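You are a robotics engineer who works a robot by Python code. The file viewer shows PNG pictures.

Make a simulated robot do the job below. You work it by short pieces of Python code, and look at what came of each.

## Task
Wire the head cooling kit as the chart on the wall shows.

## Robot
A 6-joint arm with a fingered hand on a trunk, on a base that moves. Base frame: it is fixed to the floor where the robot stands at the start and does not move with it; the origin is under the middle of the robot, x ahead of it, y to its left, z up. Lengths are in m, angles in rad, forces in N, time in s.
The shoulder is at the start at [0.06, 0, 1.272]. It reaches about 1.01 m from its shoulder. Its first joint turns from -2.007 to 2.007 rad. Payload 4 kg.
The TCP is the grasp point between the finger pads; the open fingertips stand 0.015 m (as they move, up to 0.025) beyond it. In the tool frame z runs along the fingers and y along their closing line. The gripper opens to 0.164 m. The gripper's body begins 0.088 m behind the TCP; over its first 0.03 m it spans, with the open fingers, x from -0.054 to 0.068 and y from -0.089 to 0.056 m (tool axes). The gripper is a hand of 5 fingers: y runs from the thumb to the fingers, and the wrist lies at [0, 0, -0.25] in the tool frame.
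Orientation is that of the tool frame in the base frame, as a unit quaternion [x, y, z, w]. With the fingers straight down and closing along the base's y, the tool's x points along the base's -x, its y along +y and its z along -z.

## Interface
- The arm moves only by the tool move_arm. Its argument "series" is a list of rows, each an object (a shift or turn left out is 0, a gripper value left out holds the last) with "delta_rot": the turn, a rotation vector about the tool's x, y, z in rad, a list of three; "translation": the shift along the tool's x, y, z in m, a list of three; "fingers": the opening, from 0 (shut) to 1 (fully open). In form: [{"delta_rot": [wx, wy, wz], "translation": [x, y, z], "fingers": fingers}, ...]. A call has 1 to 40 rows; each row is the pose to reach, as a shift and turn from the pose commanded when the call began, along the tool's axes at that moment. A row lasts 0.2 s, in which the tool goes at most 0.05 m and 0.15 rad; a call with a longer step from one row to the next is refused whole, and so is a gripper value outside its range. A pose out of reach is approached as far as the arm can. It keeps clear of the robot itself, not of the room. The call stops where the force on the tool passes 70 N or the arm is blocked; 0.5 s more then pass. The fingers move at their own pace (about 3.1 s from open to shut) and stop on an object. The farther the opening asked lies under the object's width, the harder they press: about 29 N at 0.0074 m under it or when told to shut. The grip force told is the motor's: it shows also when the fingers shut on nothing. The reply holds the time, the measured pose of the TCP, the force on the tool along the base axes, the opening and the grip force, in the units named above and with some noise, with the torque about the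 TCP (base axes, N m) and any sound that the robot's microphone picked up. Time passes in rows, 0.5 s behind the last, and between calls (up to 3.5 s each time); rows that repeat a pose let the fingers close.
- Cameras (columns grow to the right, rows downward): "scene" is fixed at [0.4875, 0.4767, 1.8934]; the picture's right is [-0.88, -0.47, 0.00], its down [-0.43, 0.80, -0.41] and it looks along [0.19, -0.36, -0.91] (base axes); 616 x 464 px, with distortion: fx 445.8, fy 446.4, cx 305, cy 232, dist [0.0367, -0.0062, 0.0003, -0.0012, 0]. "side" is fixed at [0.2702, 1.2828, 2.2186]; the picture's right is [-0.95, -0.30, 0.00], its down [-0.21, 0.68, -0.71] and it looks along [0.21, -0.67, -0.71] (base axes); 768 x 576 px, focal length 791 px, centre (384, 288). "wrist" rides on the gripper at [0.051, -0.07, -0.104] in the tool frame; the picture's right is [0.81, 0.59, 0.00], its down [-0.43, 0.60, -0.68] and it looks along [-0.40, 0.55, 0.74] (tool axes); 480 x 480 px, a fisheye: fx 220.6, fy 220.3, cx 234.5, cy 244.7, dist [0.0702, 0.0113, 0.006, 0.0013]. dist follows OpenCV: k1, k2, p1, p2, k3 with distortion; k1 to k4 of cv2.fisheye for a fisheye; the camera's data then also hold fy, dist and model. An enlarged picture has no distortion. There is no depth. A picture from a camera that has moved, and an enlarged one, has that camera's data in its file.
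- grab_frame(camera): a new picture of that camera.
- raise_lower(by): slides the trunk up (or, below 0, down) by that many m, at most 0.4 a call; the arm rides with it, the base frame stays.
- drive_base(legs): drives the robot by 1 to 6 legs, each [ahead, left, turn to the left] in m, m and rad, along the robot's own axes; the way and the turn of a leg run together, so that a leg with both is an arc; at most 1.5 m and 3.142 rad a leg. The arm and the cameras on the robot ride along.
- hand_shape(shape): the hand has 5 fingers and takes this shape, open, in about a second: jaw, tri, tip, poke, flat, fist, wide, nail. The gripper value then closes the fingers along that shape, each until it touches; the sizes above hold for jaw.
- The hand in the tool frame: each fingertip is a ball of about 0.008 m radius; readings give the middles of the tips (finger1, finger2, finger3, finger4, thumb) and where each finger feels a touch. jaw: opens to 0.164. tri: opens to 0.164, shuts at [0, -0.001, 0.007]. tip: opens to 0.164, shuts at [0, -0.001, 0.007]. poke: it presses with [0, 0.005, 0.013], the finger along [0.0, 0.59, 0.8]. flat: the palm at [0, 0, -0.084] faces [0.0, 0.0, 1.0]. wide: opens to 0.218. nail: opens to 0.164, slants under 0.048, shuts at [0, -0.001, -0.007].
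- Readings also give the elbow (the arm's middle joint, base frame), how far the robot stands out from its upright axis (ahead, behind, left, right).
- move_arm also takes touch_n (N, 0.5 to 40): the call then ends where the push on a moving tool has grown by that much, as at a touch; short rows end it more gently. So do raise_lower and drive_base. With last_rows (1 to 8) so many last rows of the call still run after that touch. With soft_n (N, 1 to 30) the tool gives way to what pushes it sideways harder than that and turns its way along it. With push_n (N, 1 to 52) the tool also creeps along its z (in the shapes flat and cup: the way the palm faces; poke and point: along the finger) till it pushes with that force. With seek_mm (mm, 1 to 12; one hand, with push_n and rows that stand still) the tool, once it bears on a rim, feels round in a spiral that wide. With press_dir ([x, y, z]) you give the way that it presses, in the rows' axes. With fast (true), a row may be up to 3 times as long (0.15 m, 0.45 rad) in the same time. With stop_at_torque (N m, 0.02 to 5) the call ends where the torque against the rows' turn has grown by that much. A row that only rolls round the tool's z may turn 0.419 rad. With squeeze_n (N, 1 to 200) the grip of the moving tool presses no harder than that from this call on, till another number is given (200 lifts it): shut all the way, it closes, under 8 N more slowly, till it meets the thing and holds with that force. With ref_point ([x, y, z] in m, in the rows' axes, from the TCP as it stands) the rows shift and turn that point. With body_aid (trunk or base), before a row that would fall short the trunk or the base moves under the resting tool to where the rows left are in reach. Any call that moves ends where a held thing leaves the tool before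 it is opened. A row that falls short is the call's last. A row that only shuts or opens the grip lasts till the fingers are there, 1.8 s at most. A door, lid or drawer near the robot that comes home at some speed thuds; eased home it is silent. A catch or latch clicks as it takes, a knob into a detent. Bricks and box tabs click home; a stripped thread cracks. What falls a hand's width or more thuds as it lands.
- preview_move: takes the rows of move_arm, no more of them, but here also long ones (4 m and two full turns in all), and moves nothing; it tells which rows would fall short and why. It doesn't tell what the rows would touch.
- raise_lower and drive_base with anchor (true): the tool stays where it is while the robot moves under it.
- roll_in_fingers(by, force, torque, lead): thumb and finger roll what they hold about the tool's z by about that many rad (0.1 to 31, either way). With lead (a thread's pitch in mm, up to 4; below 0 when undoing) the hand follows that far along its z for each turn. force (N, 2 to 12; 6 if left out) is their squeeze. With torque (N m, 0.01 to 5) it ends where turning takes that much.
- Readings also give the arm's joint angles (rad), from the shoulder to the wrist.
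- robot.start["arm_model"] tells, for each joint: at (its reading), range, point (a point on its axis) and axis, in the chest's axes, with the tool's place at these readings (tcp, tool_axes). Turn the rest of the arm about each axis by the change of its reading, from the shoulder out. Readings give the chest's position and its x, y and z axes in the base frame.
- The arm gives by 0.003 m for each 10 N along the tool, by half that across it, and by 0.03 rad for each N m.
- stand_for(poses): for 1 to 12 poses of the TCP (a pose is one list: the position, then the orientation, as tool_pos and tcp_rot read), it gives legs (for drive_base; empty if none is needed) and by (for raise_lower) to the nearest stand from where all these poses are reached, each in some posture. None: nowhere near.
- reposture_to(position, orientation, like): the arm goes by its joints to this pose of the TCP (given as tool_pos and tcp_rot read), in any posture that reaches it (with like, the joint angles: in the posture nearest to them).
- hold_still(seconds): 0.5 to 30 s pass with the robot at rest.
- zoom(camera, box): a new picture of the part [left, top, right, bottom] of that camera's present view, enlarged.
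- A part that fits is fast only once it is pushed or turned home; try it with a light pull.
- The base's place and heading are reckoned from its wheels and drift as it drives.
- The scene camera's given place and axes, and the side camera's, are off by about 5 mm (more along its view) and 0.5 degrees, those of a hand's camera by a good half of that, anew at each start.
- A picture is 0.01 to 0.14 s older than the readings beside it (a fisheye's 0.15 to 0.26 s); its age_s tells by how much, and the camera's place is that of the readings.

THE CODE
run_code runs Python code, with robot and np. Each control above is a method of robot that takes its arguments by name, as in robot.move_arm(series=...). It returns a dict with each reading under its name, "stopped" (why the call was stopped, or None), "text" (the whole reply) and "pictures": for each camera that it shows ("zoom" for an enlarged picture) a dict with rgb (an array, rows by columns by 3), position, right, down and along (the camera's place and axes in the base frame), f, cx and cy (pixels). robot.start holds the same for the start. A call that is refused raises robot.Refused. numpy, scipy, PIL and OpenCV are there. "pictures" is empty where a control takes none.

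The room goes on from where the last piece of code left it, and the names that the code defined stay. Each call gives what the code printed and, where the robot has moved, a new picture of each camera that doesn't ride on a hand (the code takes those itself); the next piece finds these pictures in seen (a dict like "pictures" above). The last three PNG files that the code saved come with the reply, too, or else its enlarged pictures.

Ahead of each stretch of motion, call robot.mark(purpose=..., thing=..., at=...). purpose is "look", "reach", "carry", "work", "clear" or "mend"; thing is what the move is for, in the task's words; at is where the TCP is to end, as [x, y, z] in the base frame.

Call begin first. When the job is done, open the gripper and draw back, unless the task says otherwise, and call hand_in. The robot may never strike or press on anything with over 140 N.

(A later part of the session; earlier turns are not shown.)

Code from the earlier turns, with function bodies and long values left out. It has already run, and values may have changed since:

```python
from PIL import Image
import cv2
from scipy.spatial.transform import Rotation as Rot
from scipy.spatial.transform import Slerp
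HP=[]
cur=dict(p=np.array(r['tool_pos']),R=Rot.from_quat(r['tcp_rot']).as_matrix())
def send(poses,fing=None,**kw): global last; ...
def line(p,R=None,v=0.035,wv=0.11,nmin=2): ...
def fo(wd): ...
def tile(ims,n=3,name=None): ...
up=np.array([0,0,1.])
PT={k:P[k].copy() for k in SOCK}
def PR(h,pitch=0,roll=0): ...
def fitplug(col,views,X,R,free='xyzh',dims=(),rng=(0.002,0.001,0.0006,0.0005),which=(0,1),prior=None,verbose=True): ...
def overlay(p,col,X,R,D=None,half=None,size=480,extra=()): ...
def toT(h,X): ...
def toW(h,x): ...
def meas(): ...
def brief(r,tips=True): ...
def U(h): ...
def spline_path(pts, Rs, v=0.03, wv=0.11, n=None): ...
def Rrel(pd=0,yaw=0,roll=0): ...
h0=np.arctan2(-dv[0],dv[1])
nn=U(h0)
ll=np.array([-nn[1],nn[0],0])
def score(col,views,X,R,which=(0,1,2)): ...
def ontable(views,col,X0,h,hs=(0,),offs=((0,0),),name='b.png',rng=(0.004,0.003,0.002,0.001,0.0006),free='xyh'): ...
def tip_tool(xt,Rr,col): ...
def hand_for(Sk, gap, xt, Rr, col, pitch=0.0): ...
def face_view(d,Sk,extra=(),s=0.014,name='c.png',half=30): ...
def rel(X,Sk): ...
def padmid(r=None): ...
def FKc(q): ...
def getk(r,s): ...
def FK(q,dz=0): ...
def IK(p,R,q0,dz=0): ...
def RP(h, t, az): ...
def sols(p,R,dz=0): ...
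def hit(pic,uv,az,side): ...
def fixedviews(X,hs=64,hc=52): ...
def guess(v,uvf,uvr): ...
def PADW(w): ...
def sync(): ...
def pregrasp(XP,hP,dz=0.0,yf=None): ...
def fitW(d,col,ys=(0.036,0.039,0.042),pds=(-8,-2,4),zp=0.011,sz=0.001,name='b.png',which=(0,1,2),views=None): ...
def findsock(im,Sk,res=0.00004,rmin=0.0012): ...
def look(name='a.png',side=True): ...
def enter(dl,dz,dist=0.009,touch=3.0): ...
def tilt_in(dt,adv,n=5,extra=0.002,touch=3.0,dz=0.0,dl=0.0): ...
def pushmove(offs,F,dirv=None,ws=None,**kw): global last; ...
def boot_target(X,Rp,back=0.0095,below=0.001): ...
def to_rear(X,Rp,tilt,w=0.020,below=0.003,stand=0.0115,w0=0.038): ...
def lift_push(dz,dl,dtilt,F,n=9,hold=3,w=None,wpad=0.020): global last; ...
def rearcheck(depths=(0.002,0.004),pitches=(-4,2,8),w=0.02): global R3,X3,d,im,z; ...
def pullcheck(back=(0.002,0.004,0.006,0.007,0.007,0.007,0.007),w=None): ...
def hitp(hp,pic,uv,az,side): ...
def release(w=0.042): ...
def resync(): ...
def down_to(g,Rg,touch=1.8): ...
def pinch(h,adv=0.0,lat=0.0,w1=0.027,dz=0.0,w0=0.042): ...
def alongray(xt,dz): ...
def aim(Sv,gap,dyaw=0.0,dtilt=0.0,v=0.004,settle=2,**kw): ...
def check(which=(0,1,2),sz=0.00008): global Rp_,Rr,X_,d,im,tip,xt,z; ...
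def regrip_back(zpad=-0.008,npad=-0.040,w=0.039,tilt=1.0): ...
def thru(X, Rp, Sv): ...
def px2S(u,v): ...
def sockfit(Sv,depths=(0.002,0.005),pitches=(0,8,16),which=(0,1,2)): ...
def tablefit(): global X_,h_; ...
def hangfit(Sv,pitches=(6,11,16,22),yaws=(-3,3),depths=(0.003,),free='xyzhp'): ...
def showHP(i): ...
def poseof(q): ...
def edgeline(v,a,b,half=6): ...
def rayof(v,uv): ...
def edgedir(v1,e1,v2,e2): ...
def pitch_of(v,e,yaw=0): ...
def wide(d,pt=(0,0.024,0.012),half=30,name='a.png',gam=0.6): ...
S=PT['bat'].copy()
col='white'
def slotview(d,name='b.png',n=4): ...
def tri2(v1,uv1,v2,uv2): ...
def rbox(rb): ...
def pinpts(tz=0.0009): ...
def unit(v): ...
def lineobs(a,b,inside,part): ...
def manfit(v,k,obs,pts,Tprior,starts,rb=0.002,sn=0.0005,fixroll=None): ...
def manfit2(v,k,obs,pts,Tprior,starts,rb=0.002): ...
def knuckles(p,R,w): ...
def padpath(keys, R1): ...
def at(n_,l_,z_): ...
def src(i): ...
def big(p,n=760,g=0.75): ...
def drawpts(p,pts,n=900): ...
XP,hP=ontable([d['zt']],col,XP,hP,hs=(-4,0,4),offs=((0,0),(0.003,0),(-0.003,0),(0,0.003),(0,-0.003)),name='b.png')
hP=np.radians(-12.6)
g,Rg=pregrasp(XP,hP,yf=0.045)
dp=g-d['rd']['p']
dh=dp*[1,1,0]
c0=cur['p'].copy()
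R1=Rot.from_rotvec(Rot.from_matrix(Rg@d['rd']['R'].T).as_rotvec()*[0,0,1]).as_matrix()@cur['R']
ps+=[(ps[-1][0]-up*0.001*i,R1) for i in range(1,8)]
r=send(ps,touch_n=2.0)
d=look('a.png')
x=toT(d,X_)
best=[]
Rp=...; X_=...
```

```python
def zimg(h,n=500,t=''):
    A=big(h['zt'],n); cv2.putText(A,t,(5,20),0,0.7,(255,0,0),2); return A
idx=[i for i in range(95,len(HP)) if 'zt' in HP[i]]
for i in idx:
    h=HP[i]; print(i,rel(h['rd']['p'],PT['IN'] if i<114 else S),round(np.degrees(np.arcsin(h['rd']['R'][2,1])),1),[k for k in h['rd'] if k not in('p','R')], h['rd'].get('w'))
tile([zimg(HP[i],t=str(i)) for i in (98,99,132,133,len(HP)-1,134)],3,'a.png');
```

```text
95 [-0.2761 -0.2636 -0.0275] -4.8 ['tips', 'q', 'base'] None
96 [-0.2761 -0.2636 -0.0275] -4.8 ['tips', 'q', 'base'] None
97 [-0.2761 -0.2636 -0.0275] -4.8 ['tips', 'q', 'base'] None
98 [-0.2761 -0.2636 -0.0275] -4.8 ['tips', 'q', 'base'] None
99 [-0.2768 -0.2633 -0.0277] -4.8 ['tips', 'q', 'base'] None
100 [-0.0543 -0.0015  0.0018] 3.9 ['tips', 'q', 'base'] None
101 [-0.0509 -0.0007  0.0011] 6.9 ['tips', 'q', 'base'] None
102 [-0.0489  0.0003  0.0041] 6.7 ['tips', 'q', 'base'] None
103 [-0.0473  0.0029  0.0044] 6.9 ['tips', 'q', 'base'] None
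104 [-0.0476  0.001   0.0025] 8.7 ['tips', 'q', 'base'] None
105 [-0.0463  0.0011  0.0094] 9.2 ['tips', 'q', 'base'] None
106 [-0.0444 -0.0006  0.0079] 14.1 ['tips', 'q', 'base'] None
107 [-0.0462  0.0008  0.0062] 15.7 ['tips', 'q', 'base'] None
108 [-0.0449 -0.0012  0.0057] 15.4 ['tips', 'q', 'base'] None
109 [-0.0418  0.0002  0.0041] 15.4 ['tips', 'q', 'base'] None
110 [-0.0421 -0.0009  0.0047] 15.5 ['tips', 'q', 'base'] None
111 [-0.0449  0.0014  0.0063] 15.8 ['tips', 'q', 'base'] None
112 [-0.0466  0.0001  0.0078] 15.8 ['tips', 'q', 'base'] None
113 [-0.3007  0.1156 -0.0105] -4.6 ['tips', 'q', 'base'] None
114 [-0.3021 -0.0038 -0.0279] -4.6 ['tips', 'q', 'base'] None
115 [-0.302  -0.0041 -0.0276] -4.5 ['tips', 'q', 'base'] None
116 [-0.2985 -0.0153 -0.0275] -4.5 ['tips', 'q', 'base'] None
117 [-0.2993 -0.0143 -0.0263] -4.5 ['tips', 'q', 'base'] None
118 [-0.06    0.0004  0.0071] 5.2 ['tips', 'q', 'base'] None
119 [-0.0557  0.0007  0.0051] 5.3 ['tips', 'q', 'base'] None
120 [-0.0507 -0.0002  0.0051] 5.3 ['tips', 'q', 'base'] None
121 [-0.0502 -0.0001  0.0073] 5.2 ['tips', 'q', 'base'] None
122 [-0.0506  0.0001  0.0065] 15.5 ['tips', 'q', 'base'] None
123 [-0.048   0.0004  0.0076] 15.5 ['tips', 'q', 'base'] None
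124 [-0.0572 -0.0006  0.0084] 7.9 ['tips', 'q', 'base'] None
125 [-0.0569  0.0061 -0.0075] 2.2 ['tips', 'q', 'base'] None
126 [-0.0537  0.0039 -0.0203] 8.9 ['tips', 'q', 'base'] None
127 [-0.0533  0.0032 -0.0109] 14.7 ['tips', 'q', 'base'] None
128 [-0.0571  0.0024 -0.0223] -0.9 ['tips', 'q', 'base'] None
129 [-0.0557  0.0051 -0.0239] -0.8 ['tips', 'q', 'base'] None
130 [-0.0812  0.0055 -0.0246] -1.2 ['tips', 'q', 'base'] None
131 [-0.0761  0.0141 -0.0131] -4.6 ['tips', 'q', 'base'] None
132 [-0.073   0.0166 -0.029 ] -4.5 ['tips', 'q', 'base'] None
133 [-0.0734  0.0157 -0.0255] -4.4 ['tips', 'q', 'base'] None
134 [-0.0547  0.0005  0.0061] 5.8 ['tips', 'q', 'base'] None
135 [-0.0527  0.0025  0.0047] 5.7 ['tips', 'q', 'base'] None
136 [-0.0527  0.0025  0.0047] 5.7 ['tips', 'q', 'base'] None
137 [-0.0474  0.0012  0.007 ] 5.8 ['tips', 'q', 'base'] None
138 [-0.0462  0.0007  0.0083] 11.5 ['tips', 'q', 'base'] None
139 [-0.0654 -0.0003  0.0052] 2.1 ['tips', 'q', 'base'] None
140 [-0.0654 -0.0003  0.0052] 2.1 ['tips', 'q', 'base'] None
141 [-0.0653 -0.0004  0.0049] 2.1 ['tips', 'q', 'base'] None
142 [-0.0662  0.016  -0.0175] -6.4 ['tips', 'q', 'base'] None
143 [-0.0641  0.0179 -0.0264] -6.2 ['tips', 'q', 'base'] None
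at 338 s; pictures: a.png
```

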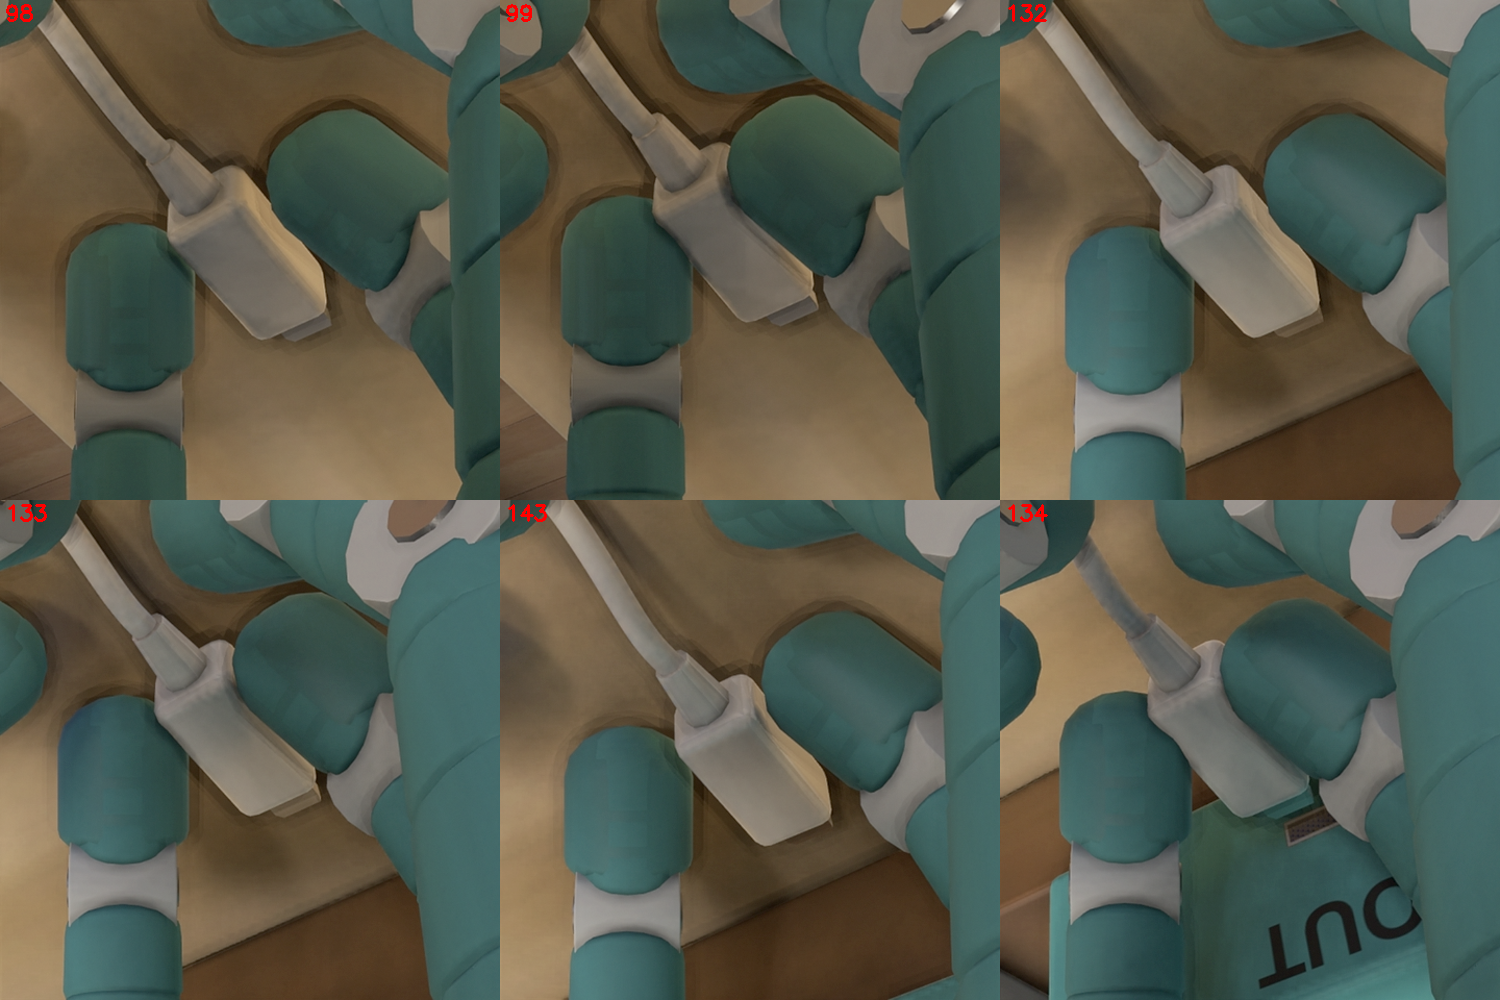

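```python
for i in list(range(103,111))+[121,122,123,137,138]:
    t=np.array(HP[i]['rd']['tips']); print(i,np.round(t*1000,1).tolist())
tile([zimg(HP[i],t=str(i)) for i in (105,106,107,108,109,138)],3,'a.png');
tile([zimg(HP[i],t=str(i)) for i in (120,121,122,123,124,137)],3,'b.png');
```

```text
103 [[19.8, -5.3, 6.7], [12.2, 16.6, 6.7], [-12.2, 17.8, 6.1], [-19.7, -5.9, 5.9], [-0.2, -22.2, 6.1]]
104 [[19.8, -5.3, 6.7], [12.4, 17.7, 7.7], [-12.8, 18.0, 6.0], [-19.7, -5.9, 5.9], [0.1, -21.2, 6.8]]
105 [[19.8, -5.3, 6.7], [12.4, 17.7, 7.7], [-13.0, 18.2, 6.5], [-19.7, -5.9, 5.9], [-0.8, -21.8, 7.3]]
106 [[7.8, -2.6, 0.5], [11.7, 9.4, 4.4], [-11.4, 9.1, 4.4], [-7.7, -3.3, 0.5], [-0.1, -16.2, 5.1]]
107 [[18.5, -5.6, 7.0], [13.5, 17.7, 7.1], [-13.4, 17.8, 6.5], [-17.9, -6.0, 6.5], [-0.1, -19.5, 7.7]]
108 [[7.3, -0.7, 6.5], [11.1, 7.5, 2.4], [-10.9, 8.8, 3.4], [-8.1, -0.5, 7.3], [0.2, -9.1, 4.1]]
109 [[7.3, -0.9, 5.3], [9.8, 8.3, 2.5], [-10.9, 8.8, 3.4], [-8.1, -0.5, 7.3], [-0.6, -10.3, 4.4]]
110 [[7.3, -0.9, 5.3], [9.8, 8.3, 2.5], [-9.6, 8.1, 2.9], [-8.1, -0.5, 7.3], [-0.6, -10.3, 4.4]]
121 [[19.7, -7.3, 6.0], [12.7, 17.3, 5.6], [-12.9, 17.1, 6.8], [-20.1, -5.9, 5.8], [0.0, -20.9, 5.7]]
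122 [[19.7, -7.3, 6.0], [12.9, 18.0, 7.0], [-12.7, 17.8, 6.0], [-20.1, -5.9, 5.8], [0.0, -21.1, 7.5]]
123 [[9.5, 0.5, 10.0], [11.4, 16.4, 7.1], [-4.7, 11.4, 9.0], [-10.7, -0.7, 10.9], [-0.4, -7.1, 7.8]]
137 [[20.6, -7.2, 7.6], [12.6, 16.8, 6.7], [-12.8, 15.5, 6.6], [-19.7, -7.3, 6.6], [-0.3, -22.0, 6.8]]
138 [[20.6, -7.2, 7.6], [12.7, 17.8, 7.1], [-12.1, 18.5, 7.2], [-19.7, -7.3, 6.6], [-0.4, -22.0, 6.6]]
at 338 s; pictures: a.png, b.png
```

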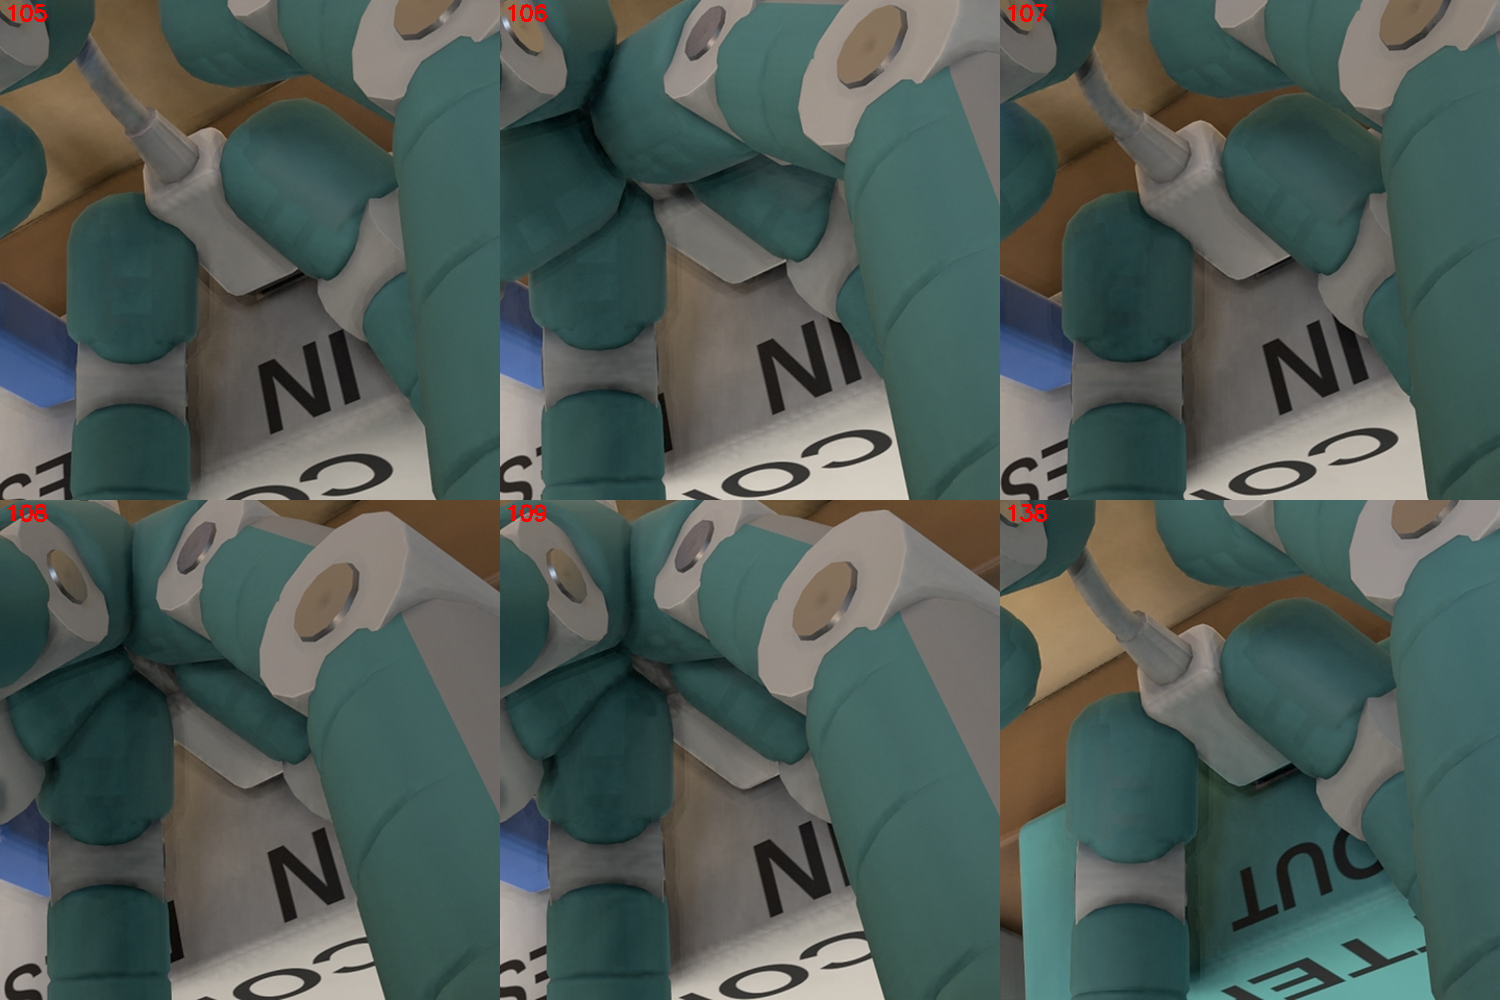

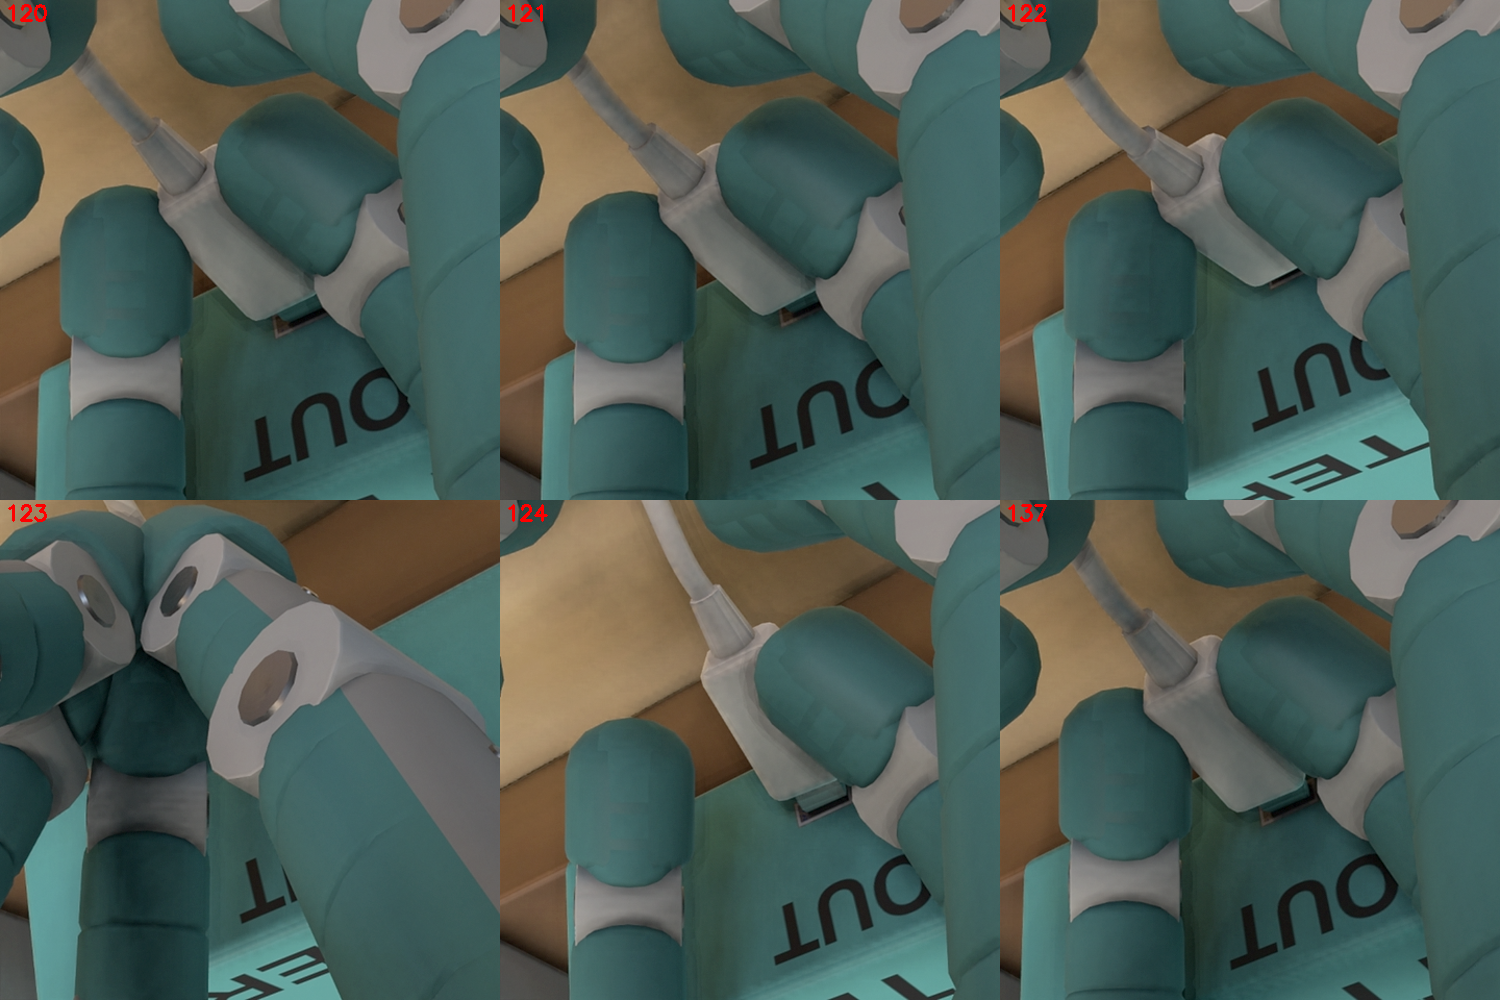

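```python
robot.mark(purpose='mend',thing='white plug on the table (pinch)',at=[float(v) for v in meas()[0]+U(hP)*0.002])
c0=cur['p'].copy(); R0=cur['R'].copy(); o=U(hP)*0.002+np.cross(up,U(hP))*-0.0004
prof=[(0.6,0.0,0.042),(1,0.0,0.0385),(1,0.0002,0.035),(1,0.0005,0.031),(1,0.0008,0.027),(1,0.0009,0.027),(1,0.0009,0.027)]
r=send([(c0+o*a-up*z_,R0) for a,z_,w in prof],fing=[fo(w) for a,z_,w in prof],squeeze_n=22); brief(r); print('pads',padmid())
d=look('a.png')
tile([zimg(HP[i],t=str(i)) for i in (99,len(HP)-1,133)],3,'b.png');
```

```text
t 340.3 stop stopped in row 7: the held thing left the tool; the commanded pose is now the measured one p [0.7554, 0.4281, 0.8681] h -12.36 tilt -6.19 roll -0.02 F [-2.2, -0.4, 4.8] T [-0.01, -0.05, -0.01] w 0.027 ff 0.1
  tips [[0.0204, -0.0062, 0.0058], [0.0145, 0.0171, 0.0066], [-0.0142, 0.0187, 0.0068], [-0.0213, -0.0069, 0.0071], [-0.0001, -0.0259, 0.0093]]
   touch: [-, [0.0087, 0.0198, 0.0143], [-0.0091, 0.02, 0.0138], -, -]
   stopped in row 7: the held thing left the tool; the commanded pose is now the measured one
pads [0.7721 0.4246 0.8595]
at 340 s; pictures: scene, side, a.png, b.png
```

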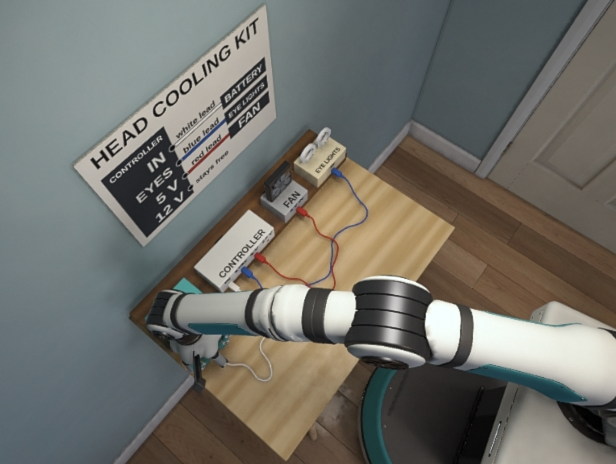

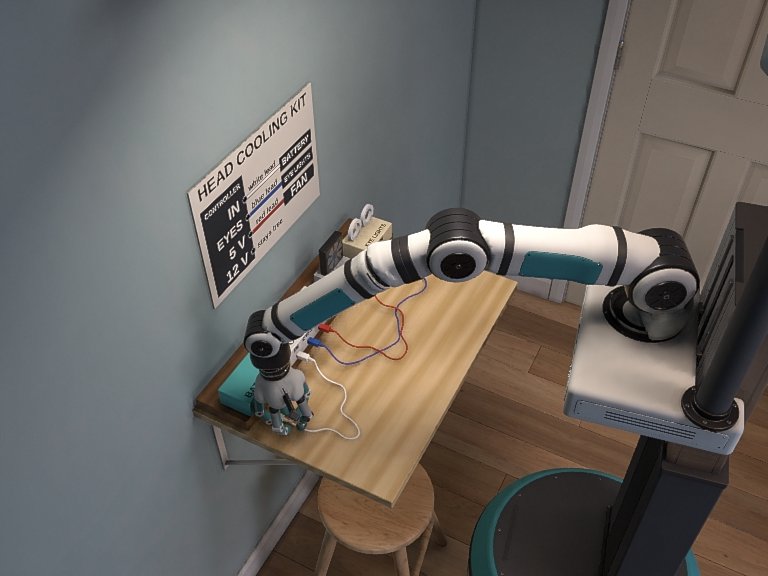

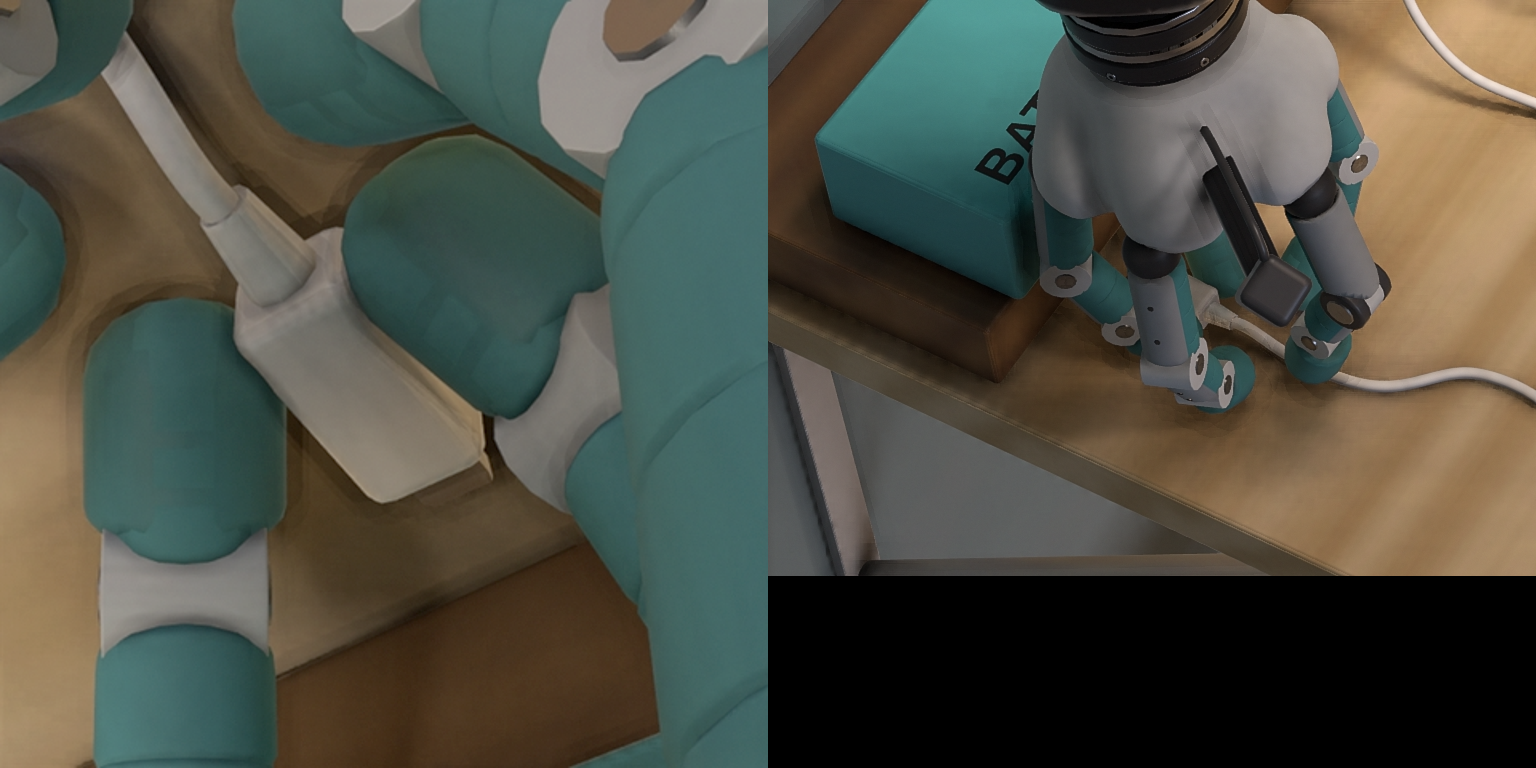

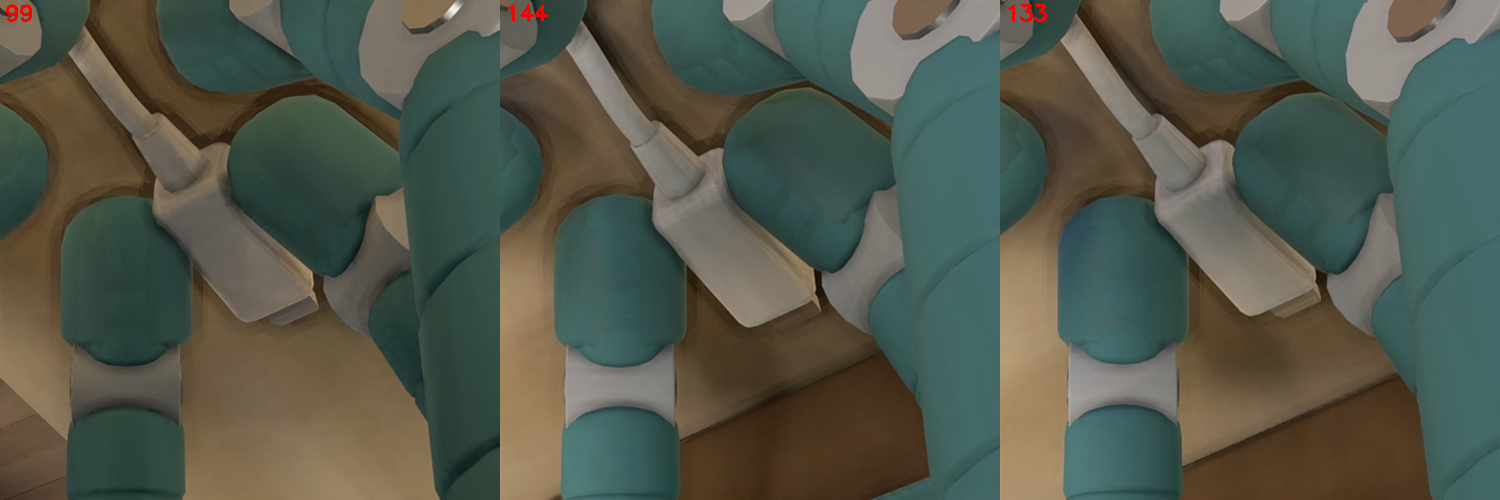

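```python
xt=np.array([0.0,0.0400,0.0085]); Rr=Rrel(np.radians(-6),0); pd=np.radians(-6)
Strue=at(-0.0032,0.0004,0.0013)
tgt,Rt=hand_for(Strue,0.0045,xt,Rr,col,pitch=np.radians(6.0)-pd)
print(rel(tgt,S),np.degrees(np.arcsin(Rt[2,1])),knuckles(tgt,Rt,0.027))
resync()
robot.mark(purpose='mend',thing='white lead, plug to BATTERY OUT',at=[float(v) for v in tgt])
p0=cur['p'].copy(); R0=cur['R'].copy(); e=tgt-p0; sl=Slerp([0,1],Rot.from_matrix(np.array([R0,Rt])))
ps0=[(p0+up*z_,R0) for z_ in (0.0003,0.0006,0.0009,0.0013,0.002)]
sv_=dict(cur); cur['p']=ps0[-1][0]
a=p0+up*0.011; b=p0+e*[0.35,0.6,0.75]; c=tgt-nn*0.005
ps=spline_path([a,b,c,tgt],[sl(0.1).as_matrix(),sl(0.7).as_matrix(),Rt,Rt],v=0.006,wv=0.04); ps+=[ps[-1]]*2
cur.update(sv_); ps=ps0+ps
print(len(ps),[float(knuckles(p_,R_,0.027)) for p_,R_ in ps])
r=send(ps); brief(r)
d=look('a.png'); face_view(d,S)
tile([zimg(HP[i],t=str(i)) for i in (102,len(HP)-1,134)],3,'b.png');
```

```text
[-0.0548  0.0004  0.0042] 6.000000000000001 4.9
15 [4.0, 4.0, 4.0, 4.0, 4.0, 4.3, 4.7, 5.6, 5.7, 6.4, 8.9, 8.7, 4.9, 4.9, 4.9]
t 343.5 stop None p [0.7608, 0.407, 0.8986] h -10.24 tilt 5.95 roll -0.04 F [1.1, 0.3, -0.7] T [0.0, -0.03, 0.03] w 0.0277 ff 0.0
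  tips [[0.0204, -0.0062, 0.0058], [0.0126, 0.0168, 0.0055], [-0.0133, 0.0172, 0.007], [-0.0213, -0.0069, 0.0071], [0.0005, -0.0217, 0.0069]]
   mean force: [0.23, -0.21, 0.2]
   touch: [-, [0.0071, 0.0172, 0.0068], [-0.0064, 0.0163, 0.0074], -, -]
at 344 s; pictures: scene, side, a.png, c.png, b.png
```

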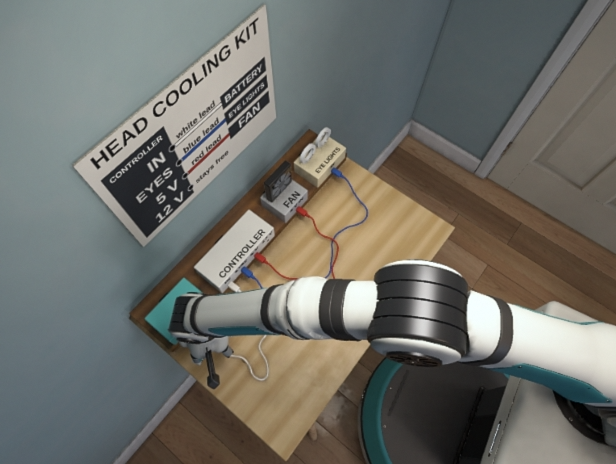

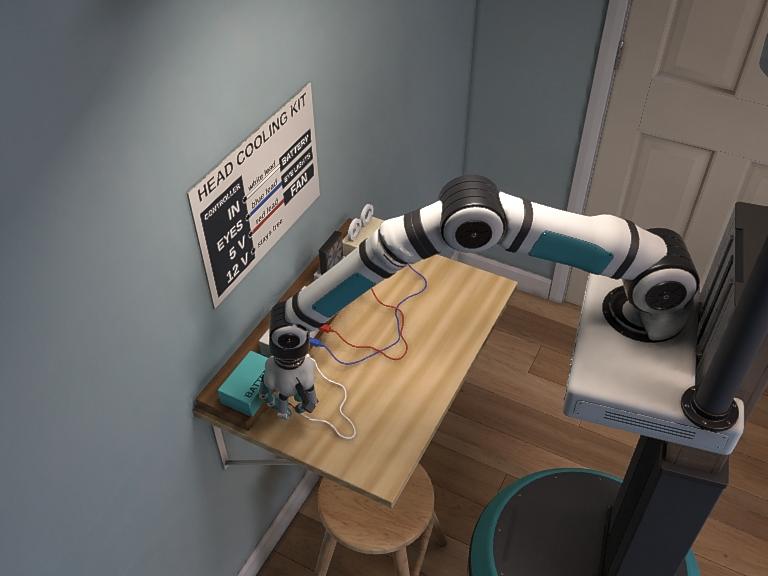

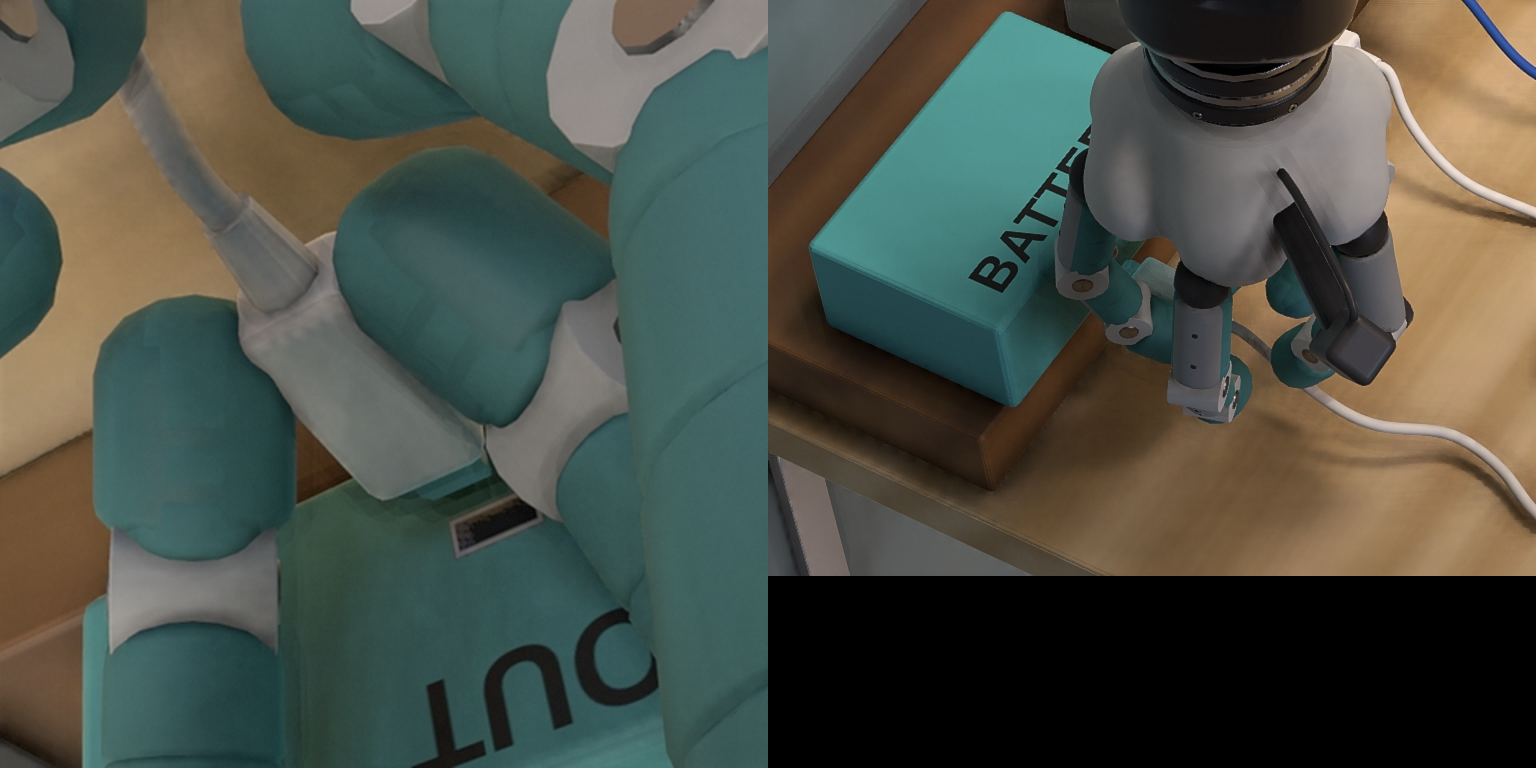

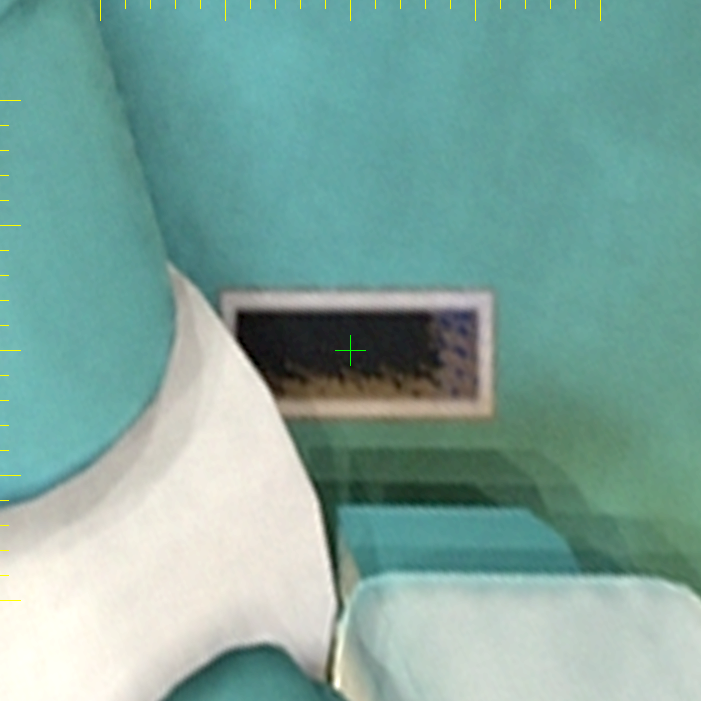

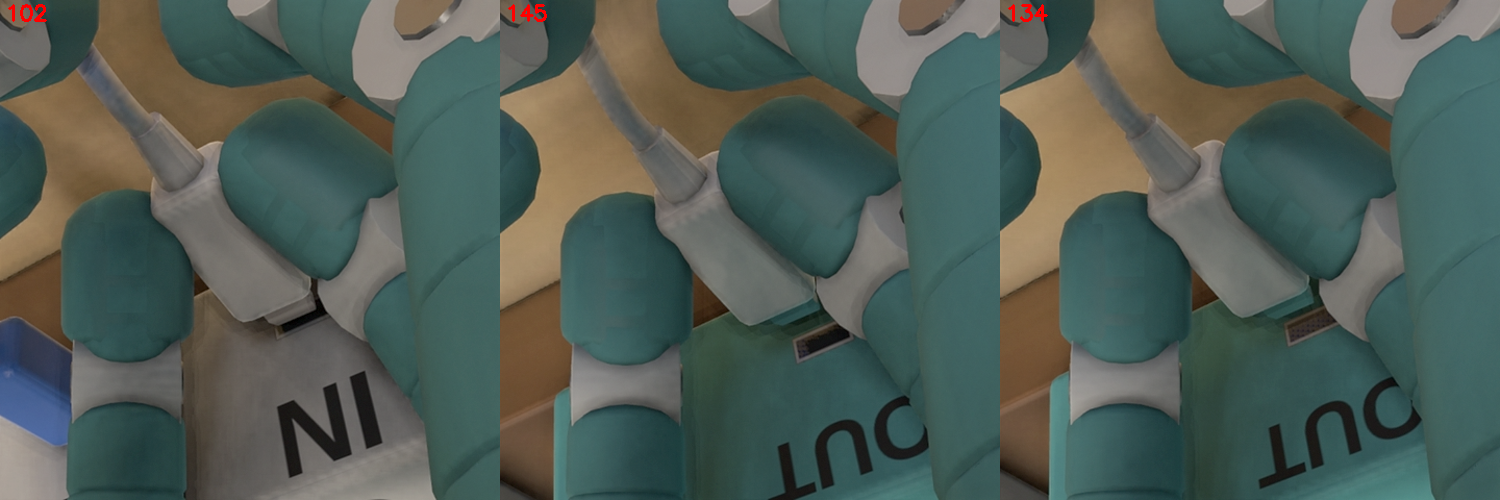

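```python
o=nn*0.002+up*0.0036+ll*0.0019
robot.mark(purpose='mend',thing='white plug to BATTERY OUT slot',at=[float(v) for v in meas()[0]+o])
c0=cur['p'].copy(); R0=cur['R'].copy(); m0=meas()[0]
r=send([(c0+o*0.6,R0),(c0+o,R0),(c0+o,R0),(c0+o,R0)]); brief(r); print(rel(meas()[0],m0))
d=look('a.png'); z,im=face_view(d,S); slotview(d)
```

```text
t 344.4 stop None p [0.7637, 0.4091, 0.9014] h -10.24 tilt 5.95 roll -0.04 F [0.1, -0.5, 0.8] T [0.01, 0.03, -0.04] w 0.0276 ff 0.0
  tips [[0.0204, -0.0062, 0.0058], [0.013, 0.0179, 0.0067], [-0.0133, 0.0172, 0.007], [-0.0213, -0.0069, 0.0071], [0.0005, -0.0217, 0.0069]]
   mean force: [-0.17, -0.02, -0.23]
   touch: [-, [0.0073, 0.0171, 0.0069], [-0.0065, 0.0169, 0.0076], -, -]
[0.0025 0.0026 0.0028]
at 344 s; pictures: scene, side, a.png, c.png, b.png
```

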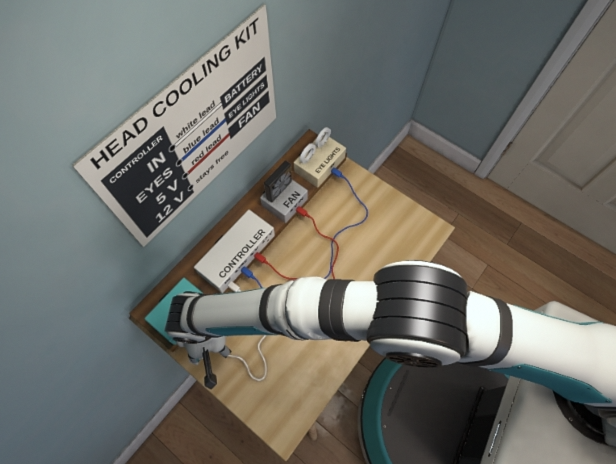

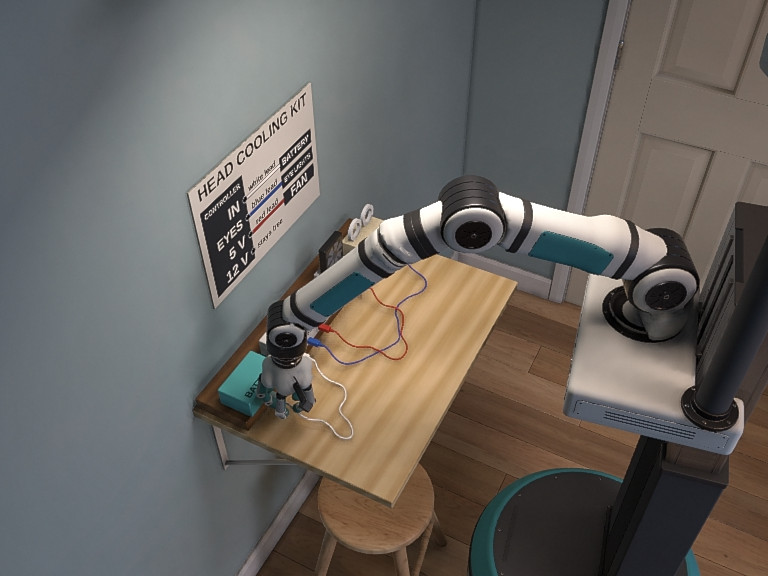

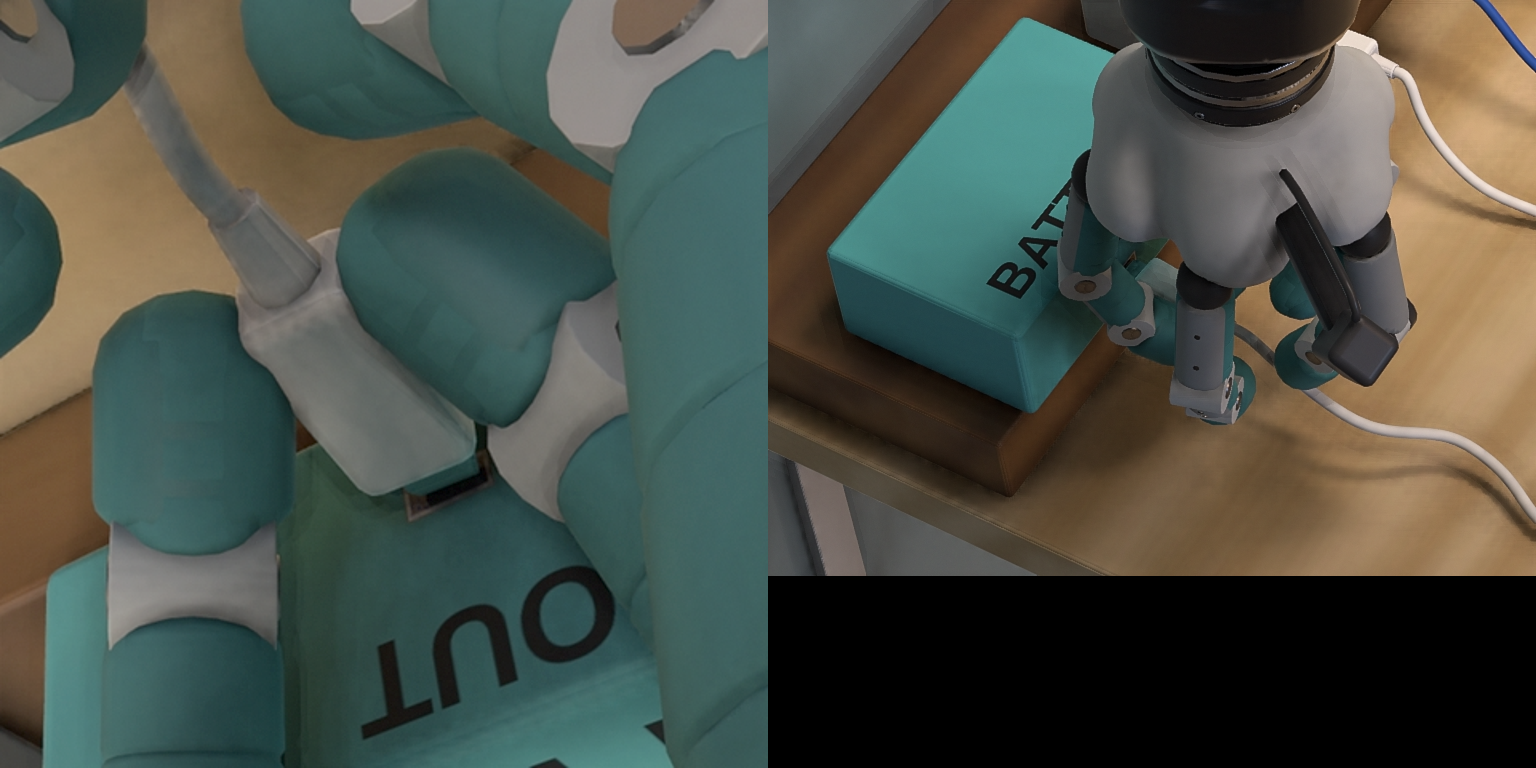

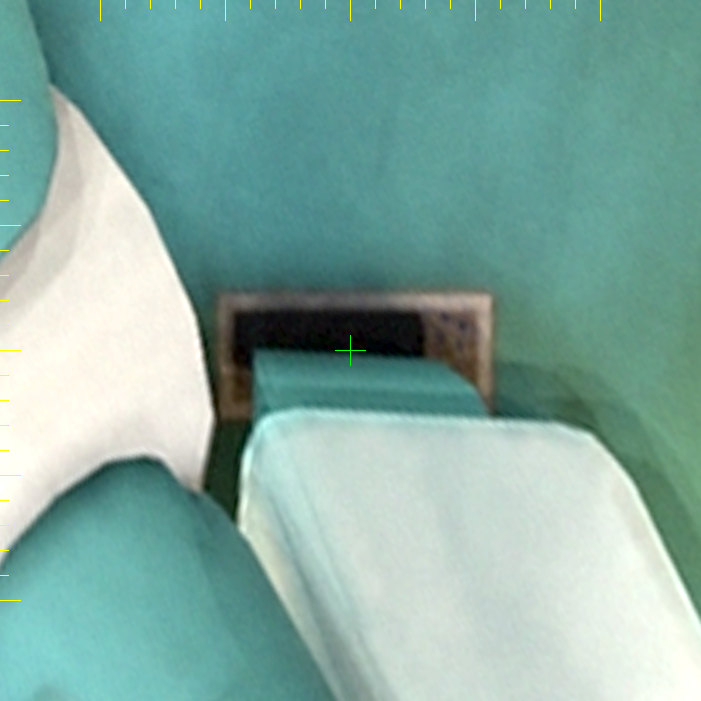

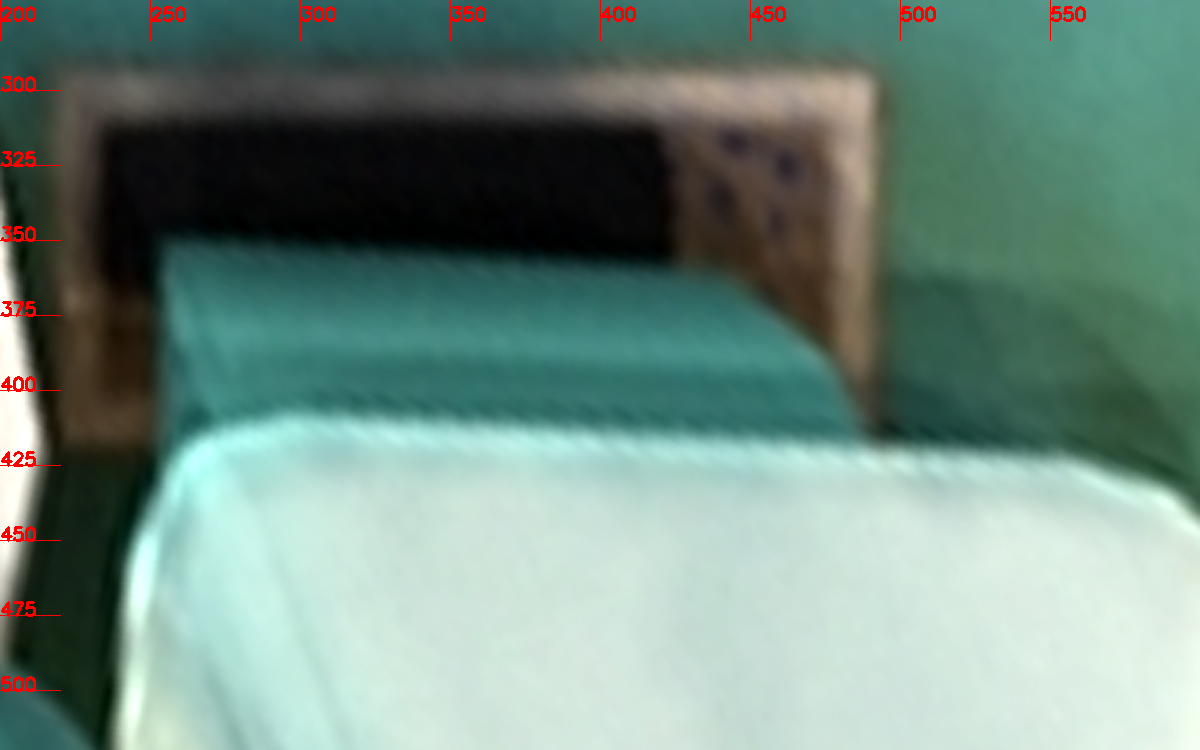

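```python
robot.mark(purpose="work",thing="white plug into BATTERY OUT",at=[float(v) for v in cur['p']+nn*0.003])
c0=cur['p'].copy(); R0=cur['R'].copy(); m0=meas()[0]; o=-ll*0.001+up*0.0005
ps=[(c0+o*min(1,0.5*i)+nn*0.001*i,R0) for i in range(1,7)]
r=send(ps,touch_n=2.3); brief(r); print(rel(meas()[0],m0))
d=look(); face_view(d,S); slotview(d)
```

```text
t 346.3 stop stopped in row 6: the force on the tool changed by as much as was asked; the commanded pose now lies on the row's line, as far along as the tool got p [0.7652, 0.4081, 0.9017] h -10.24 tilt 5.95 roll -0.04 F [-1.2, 1.4, 0.7] T [-0.03, 0.0, 0.04] w 0.0276 ff 0.2
  tips [[0.0204, -0.0062, 0.0058], [0.013, 0.0179, 0.0067], [-0.0138, 0.0185, 0.0063], [-0.0213, -0.0069, 0.0071], [0.0005, -0.0217, 0.0069]]
   touch: [-, [0.0073, 0.0169, 0.0076], [-0.0071, 0.0175, 0.006], -, -]
   stopped in row 6: the force on the tool changed by as much as was asked; the commanded pose now lies on the row's line, as far along as the tool got
[ 0.0017 -0.0007  0.0003]
at 346 s; pictures: scene, side, a.png, c.png, b.png
```

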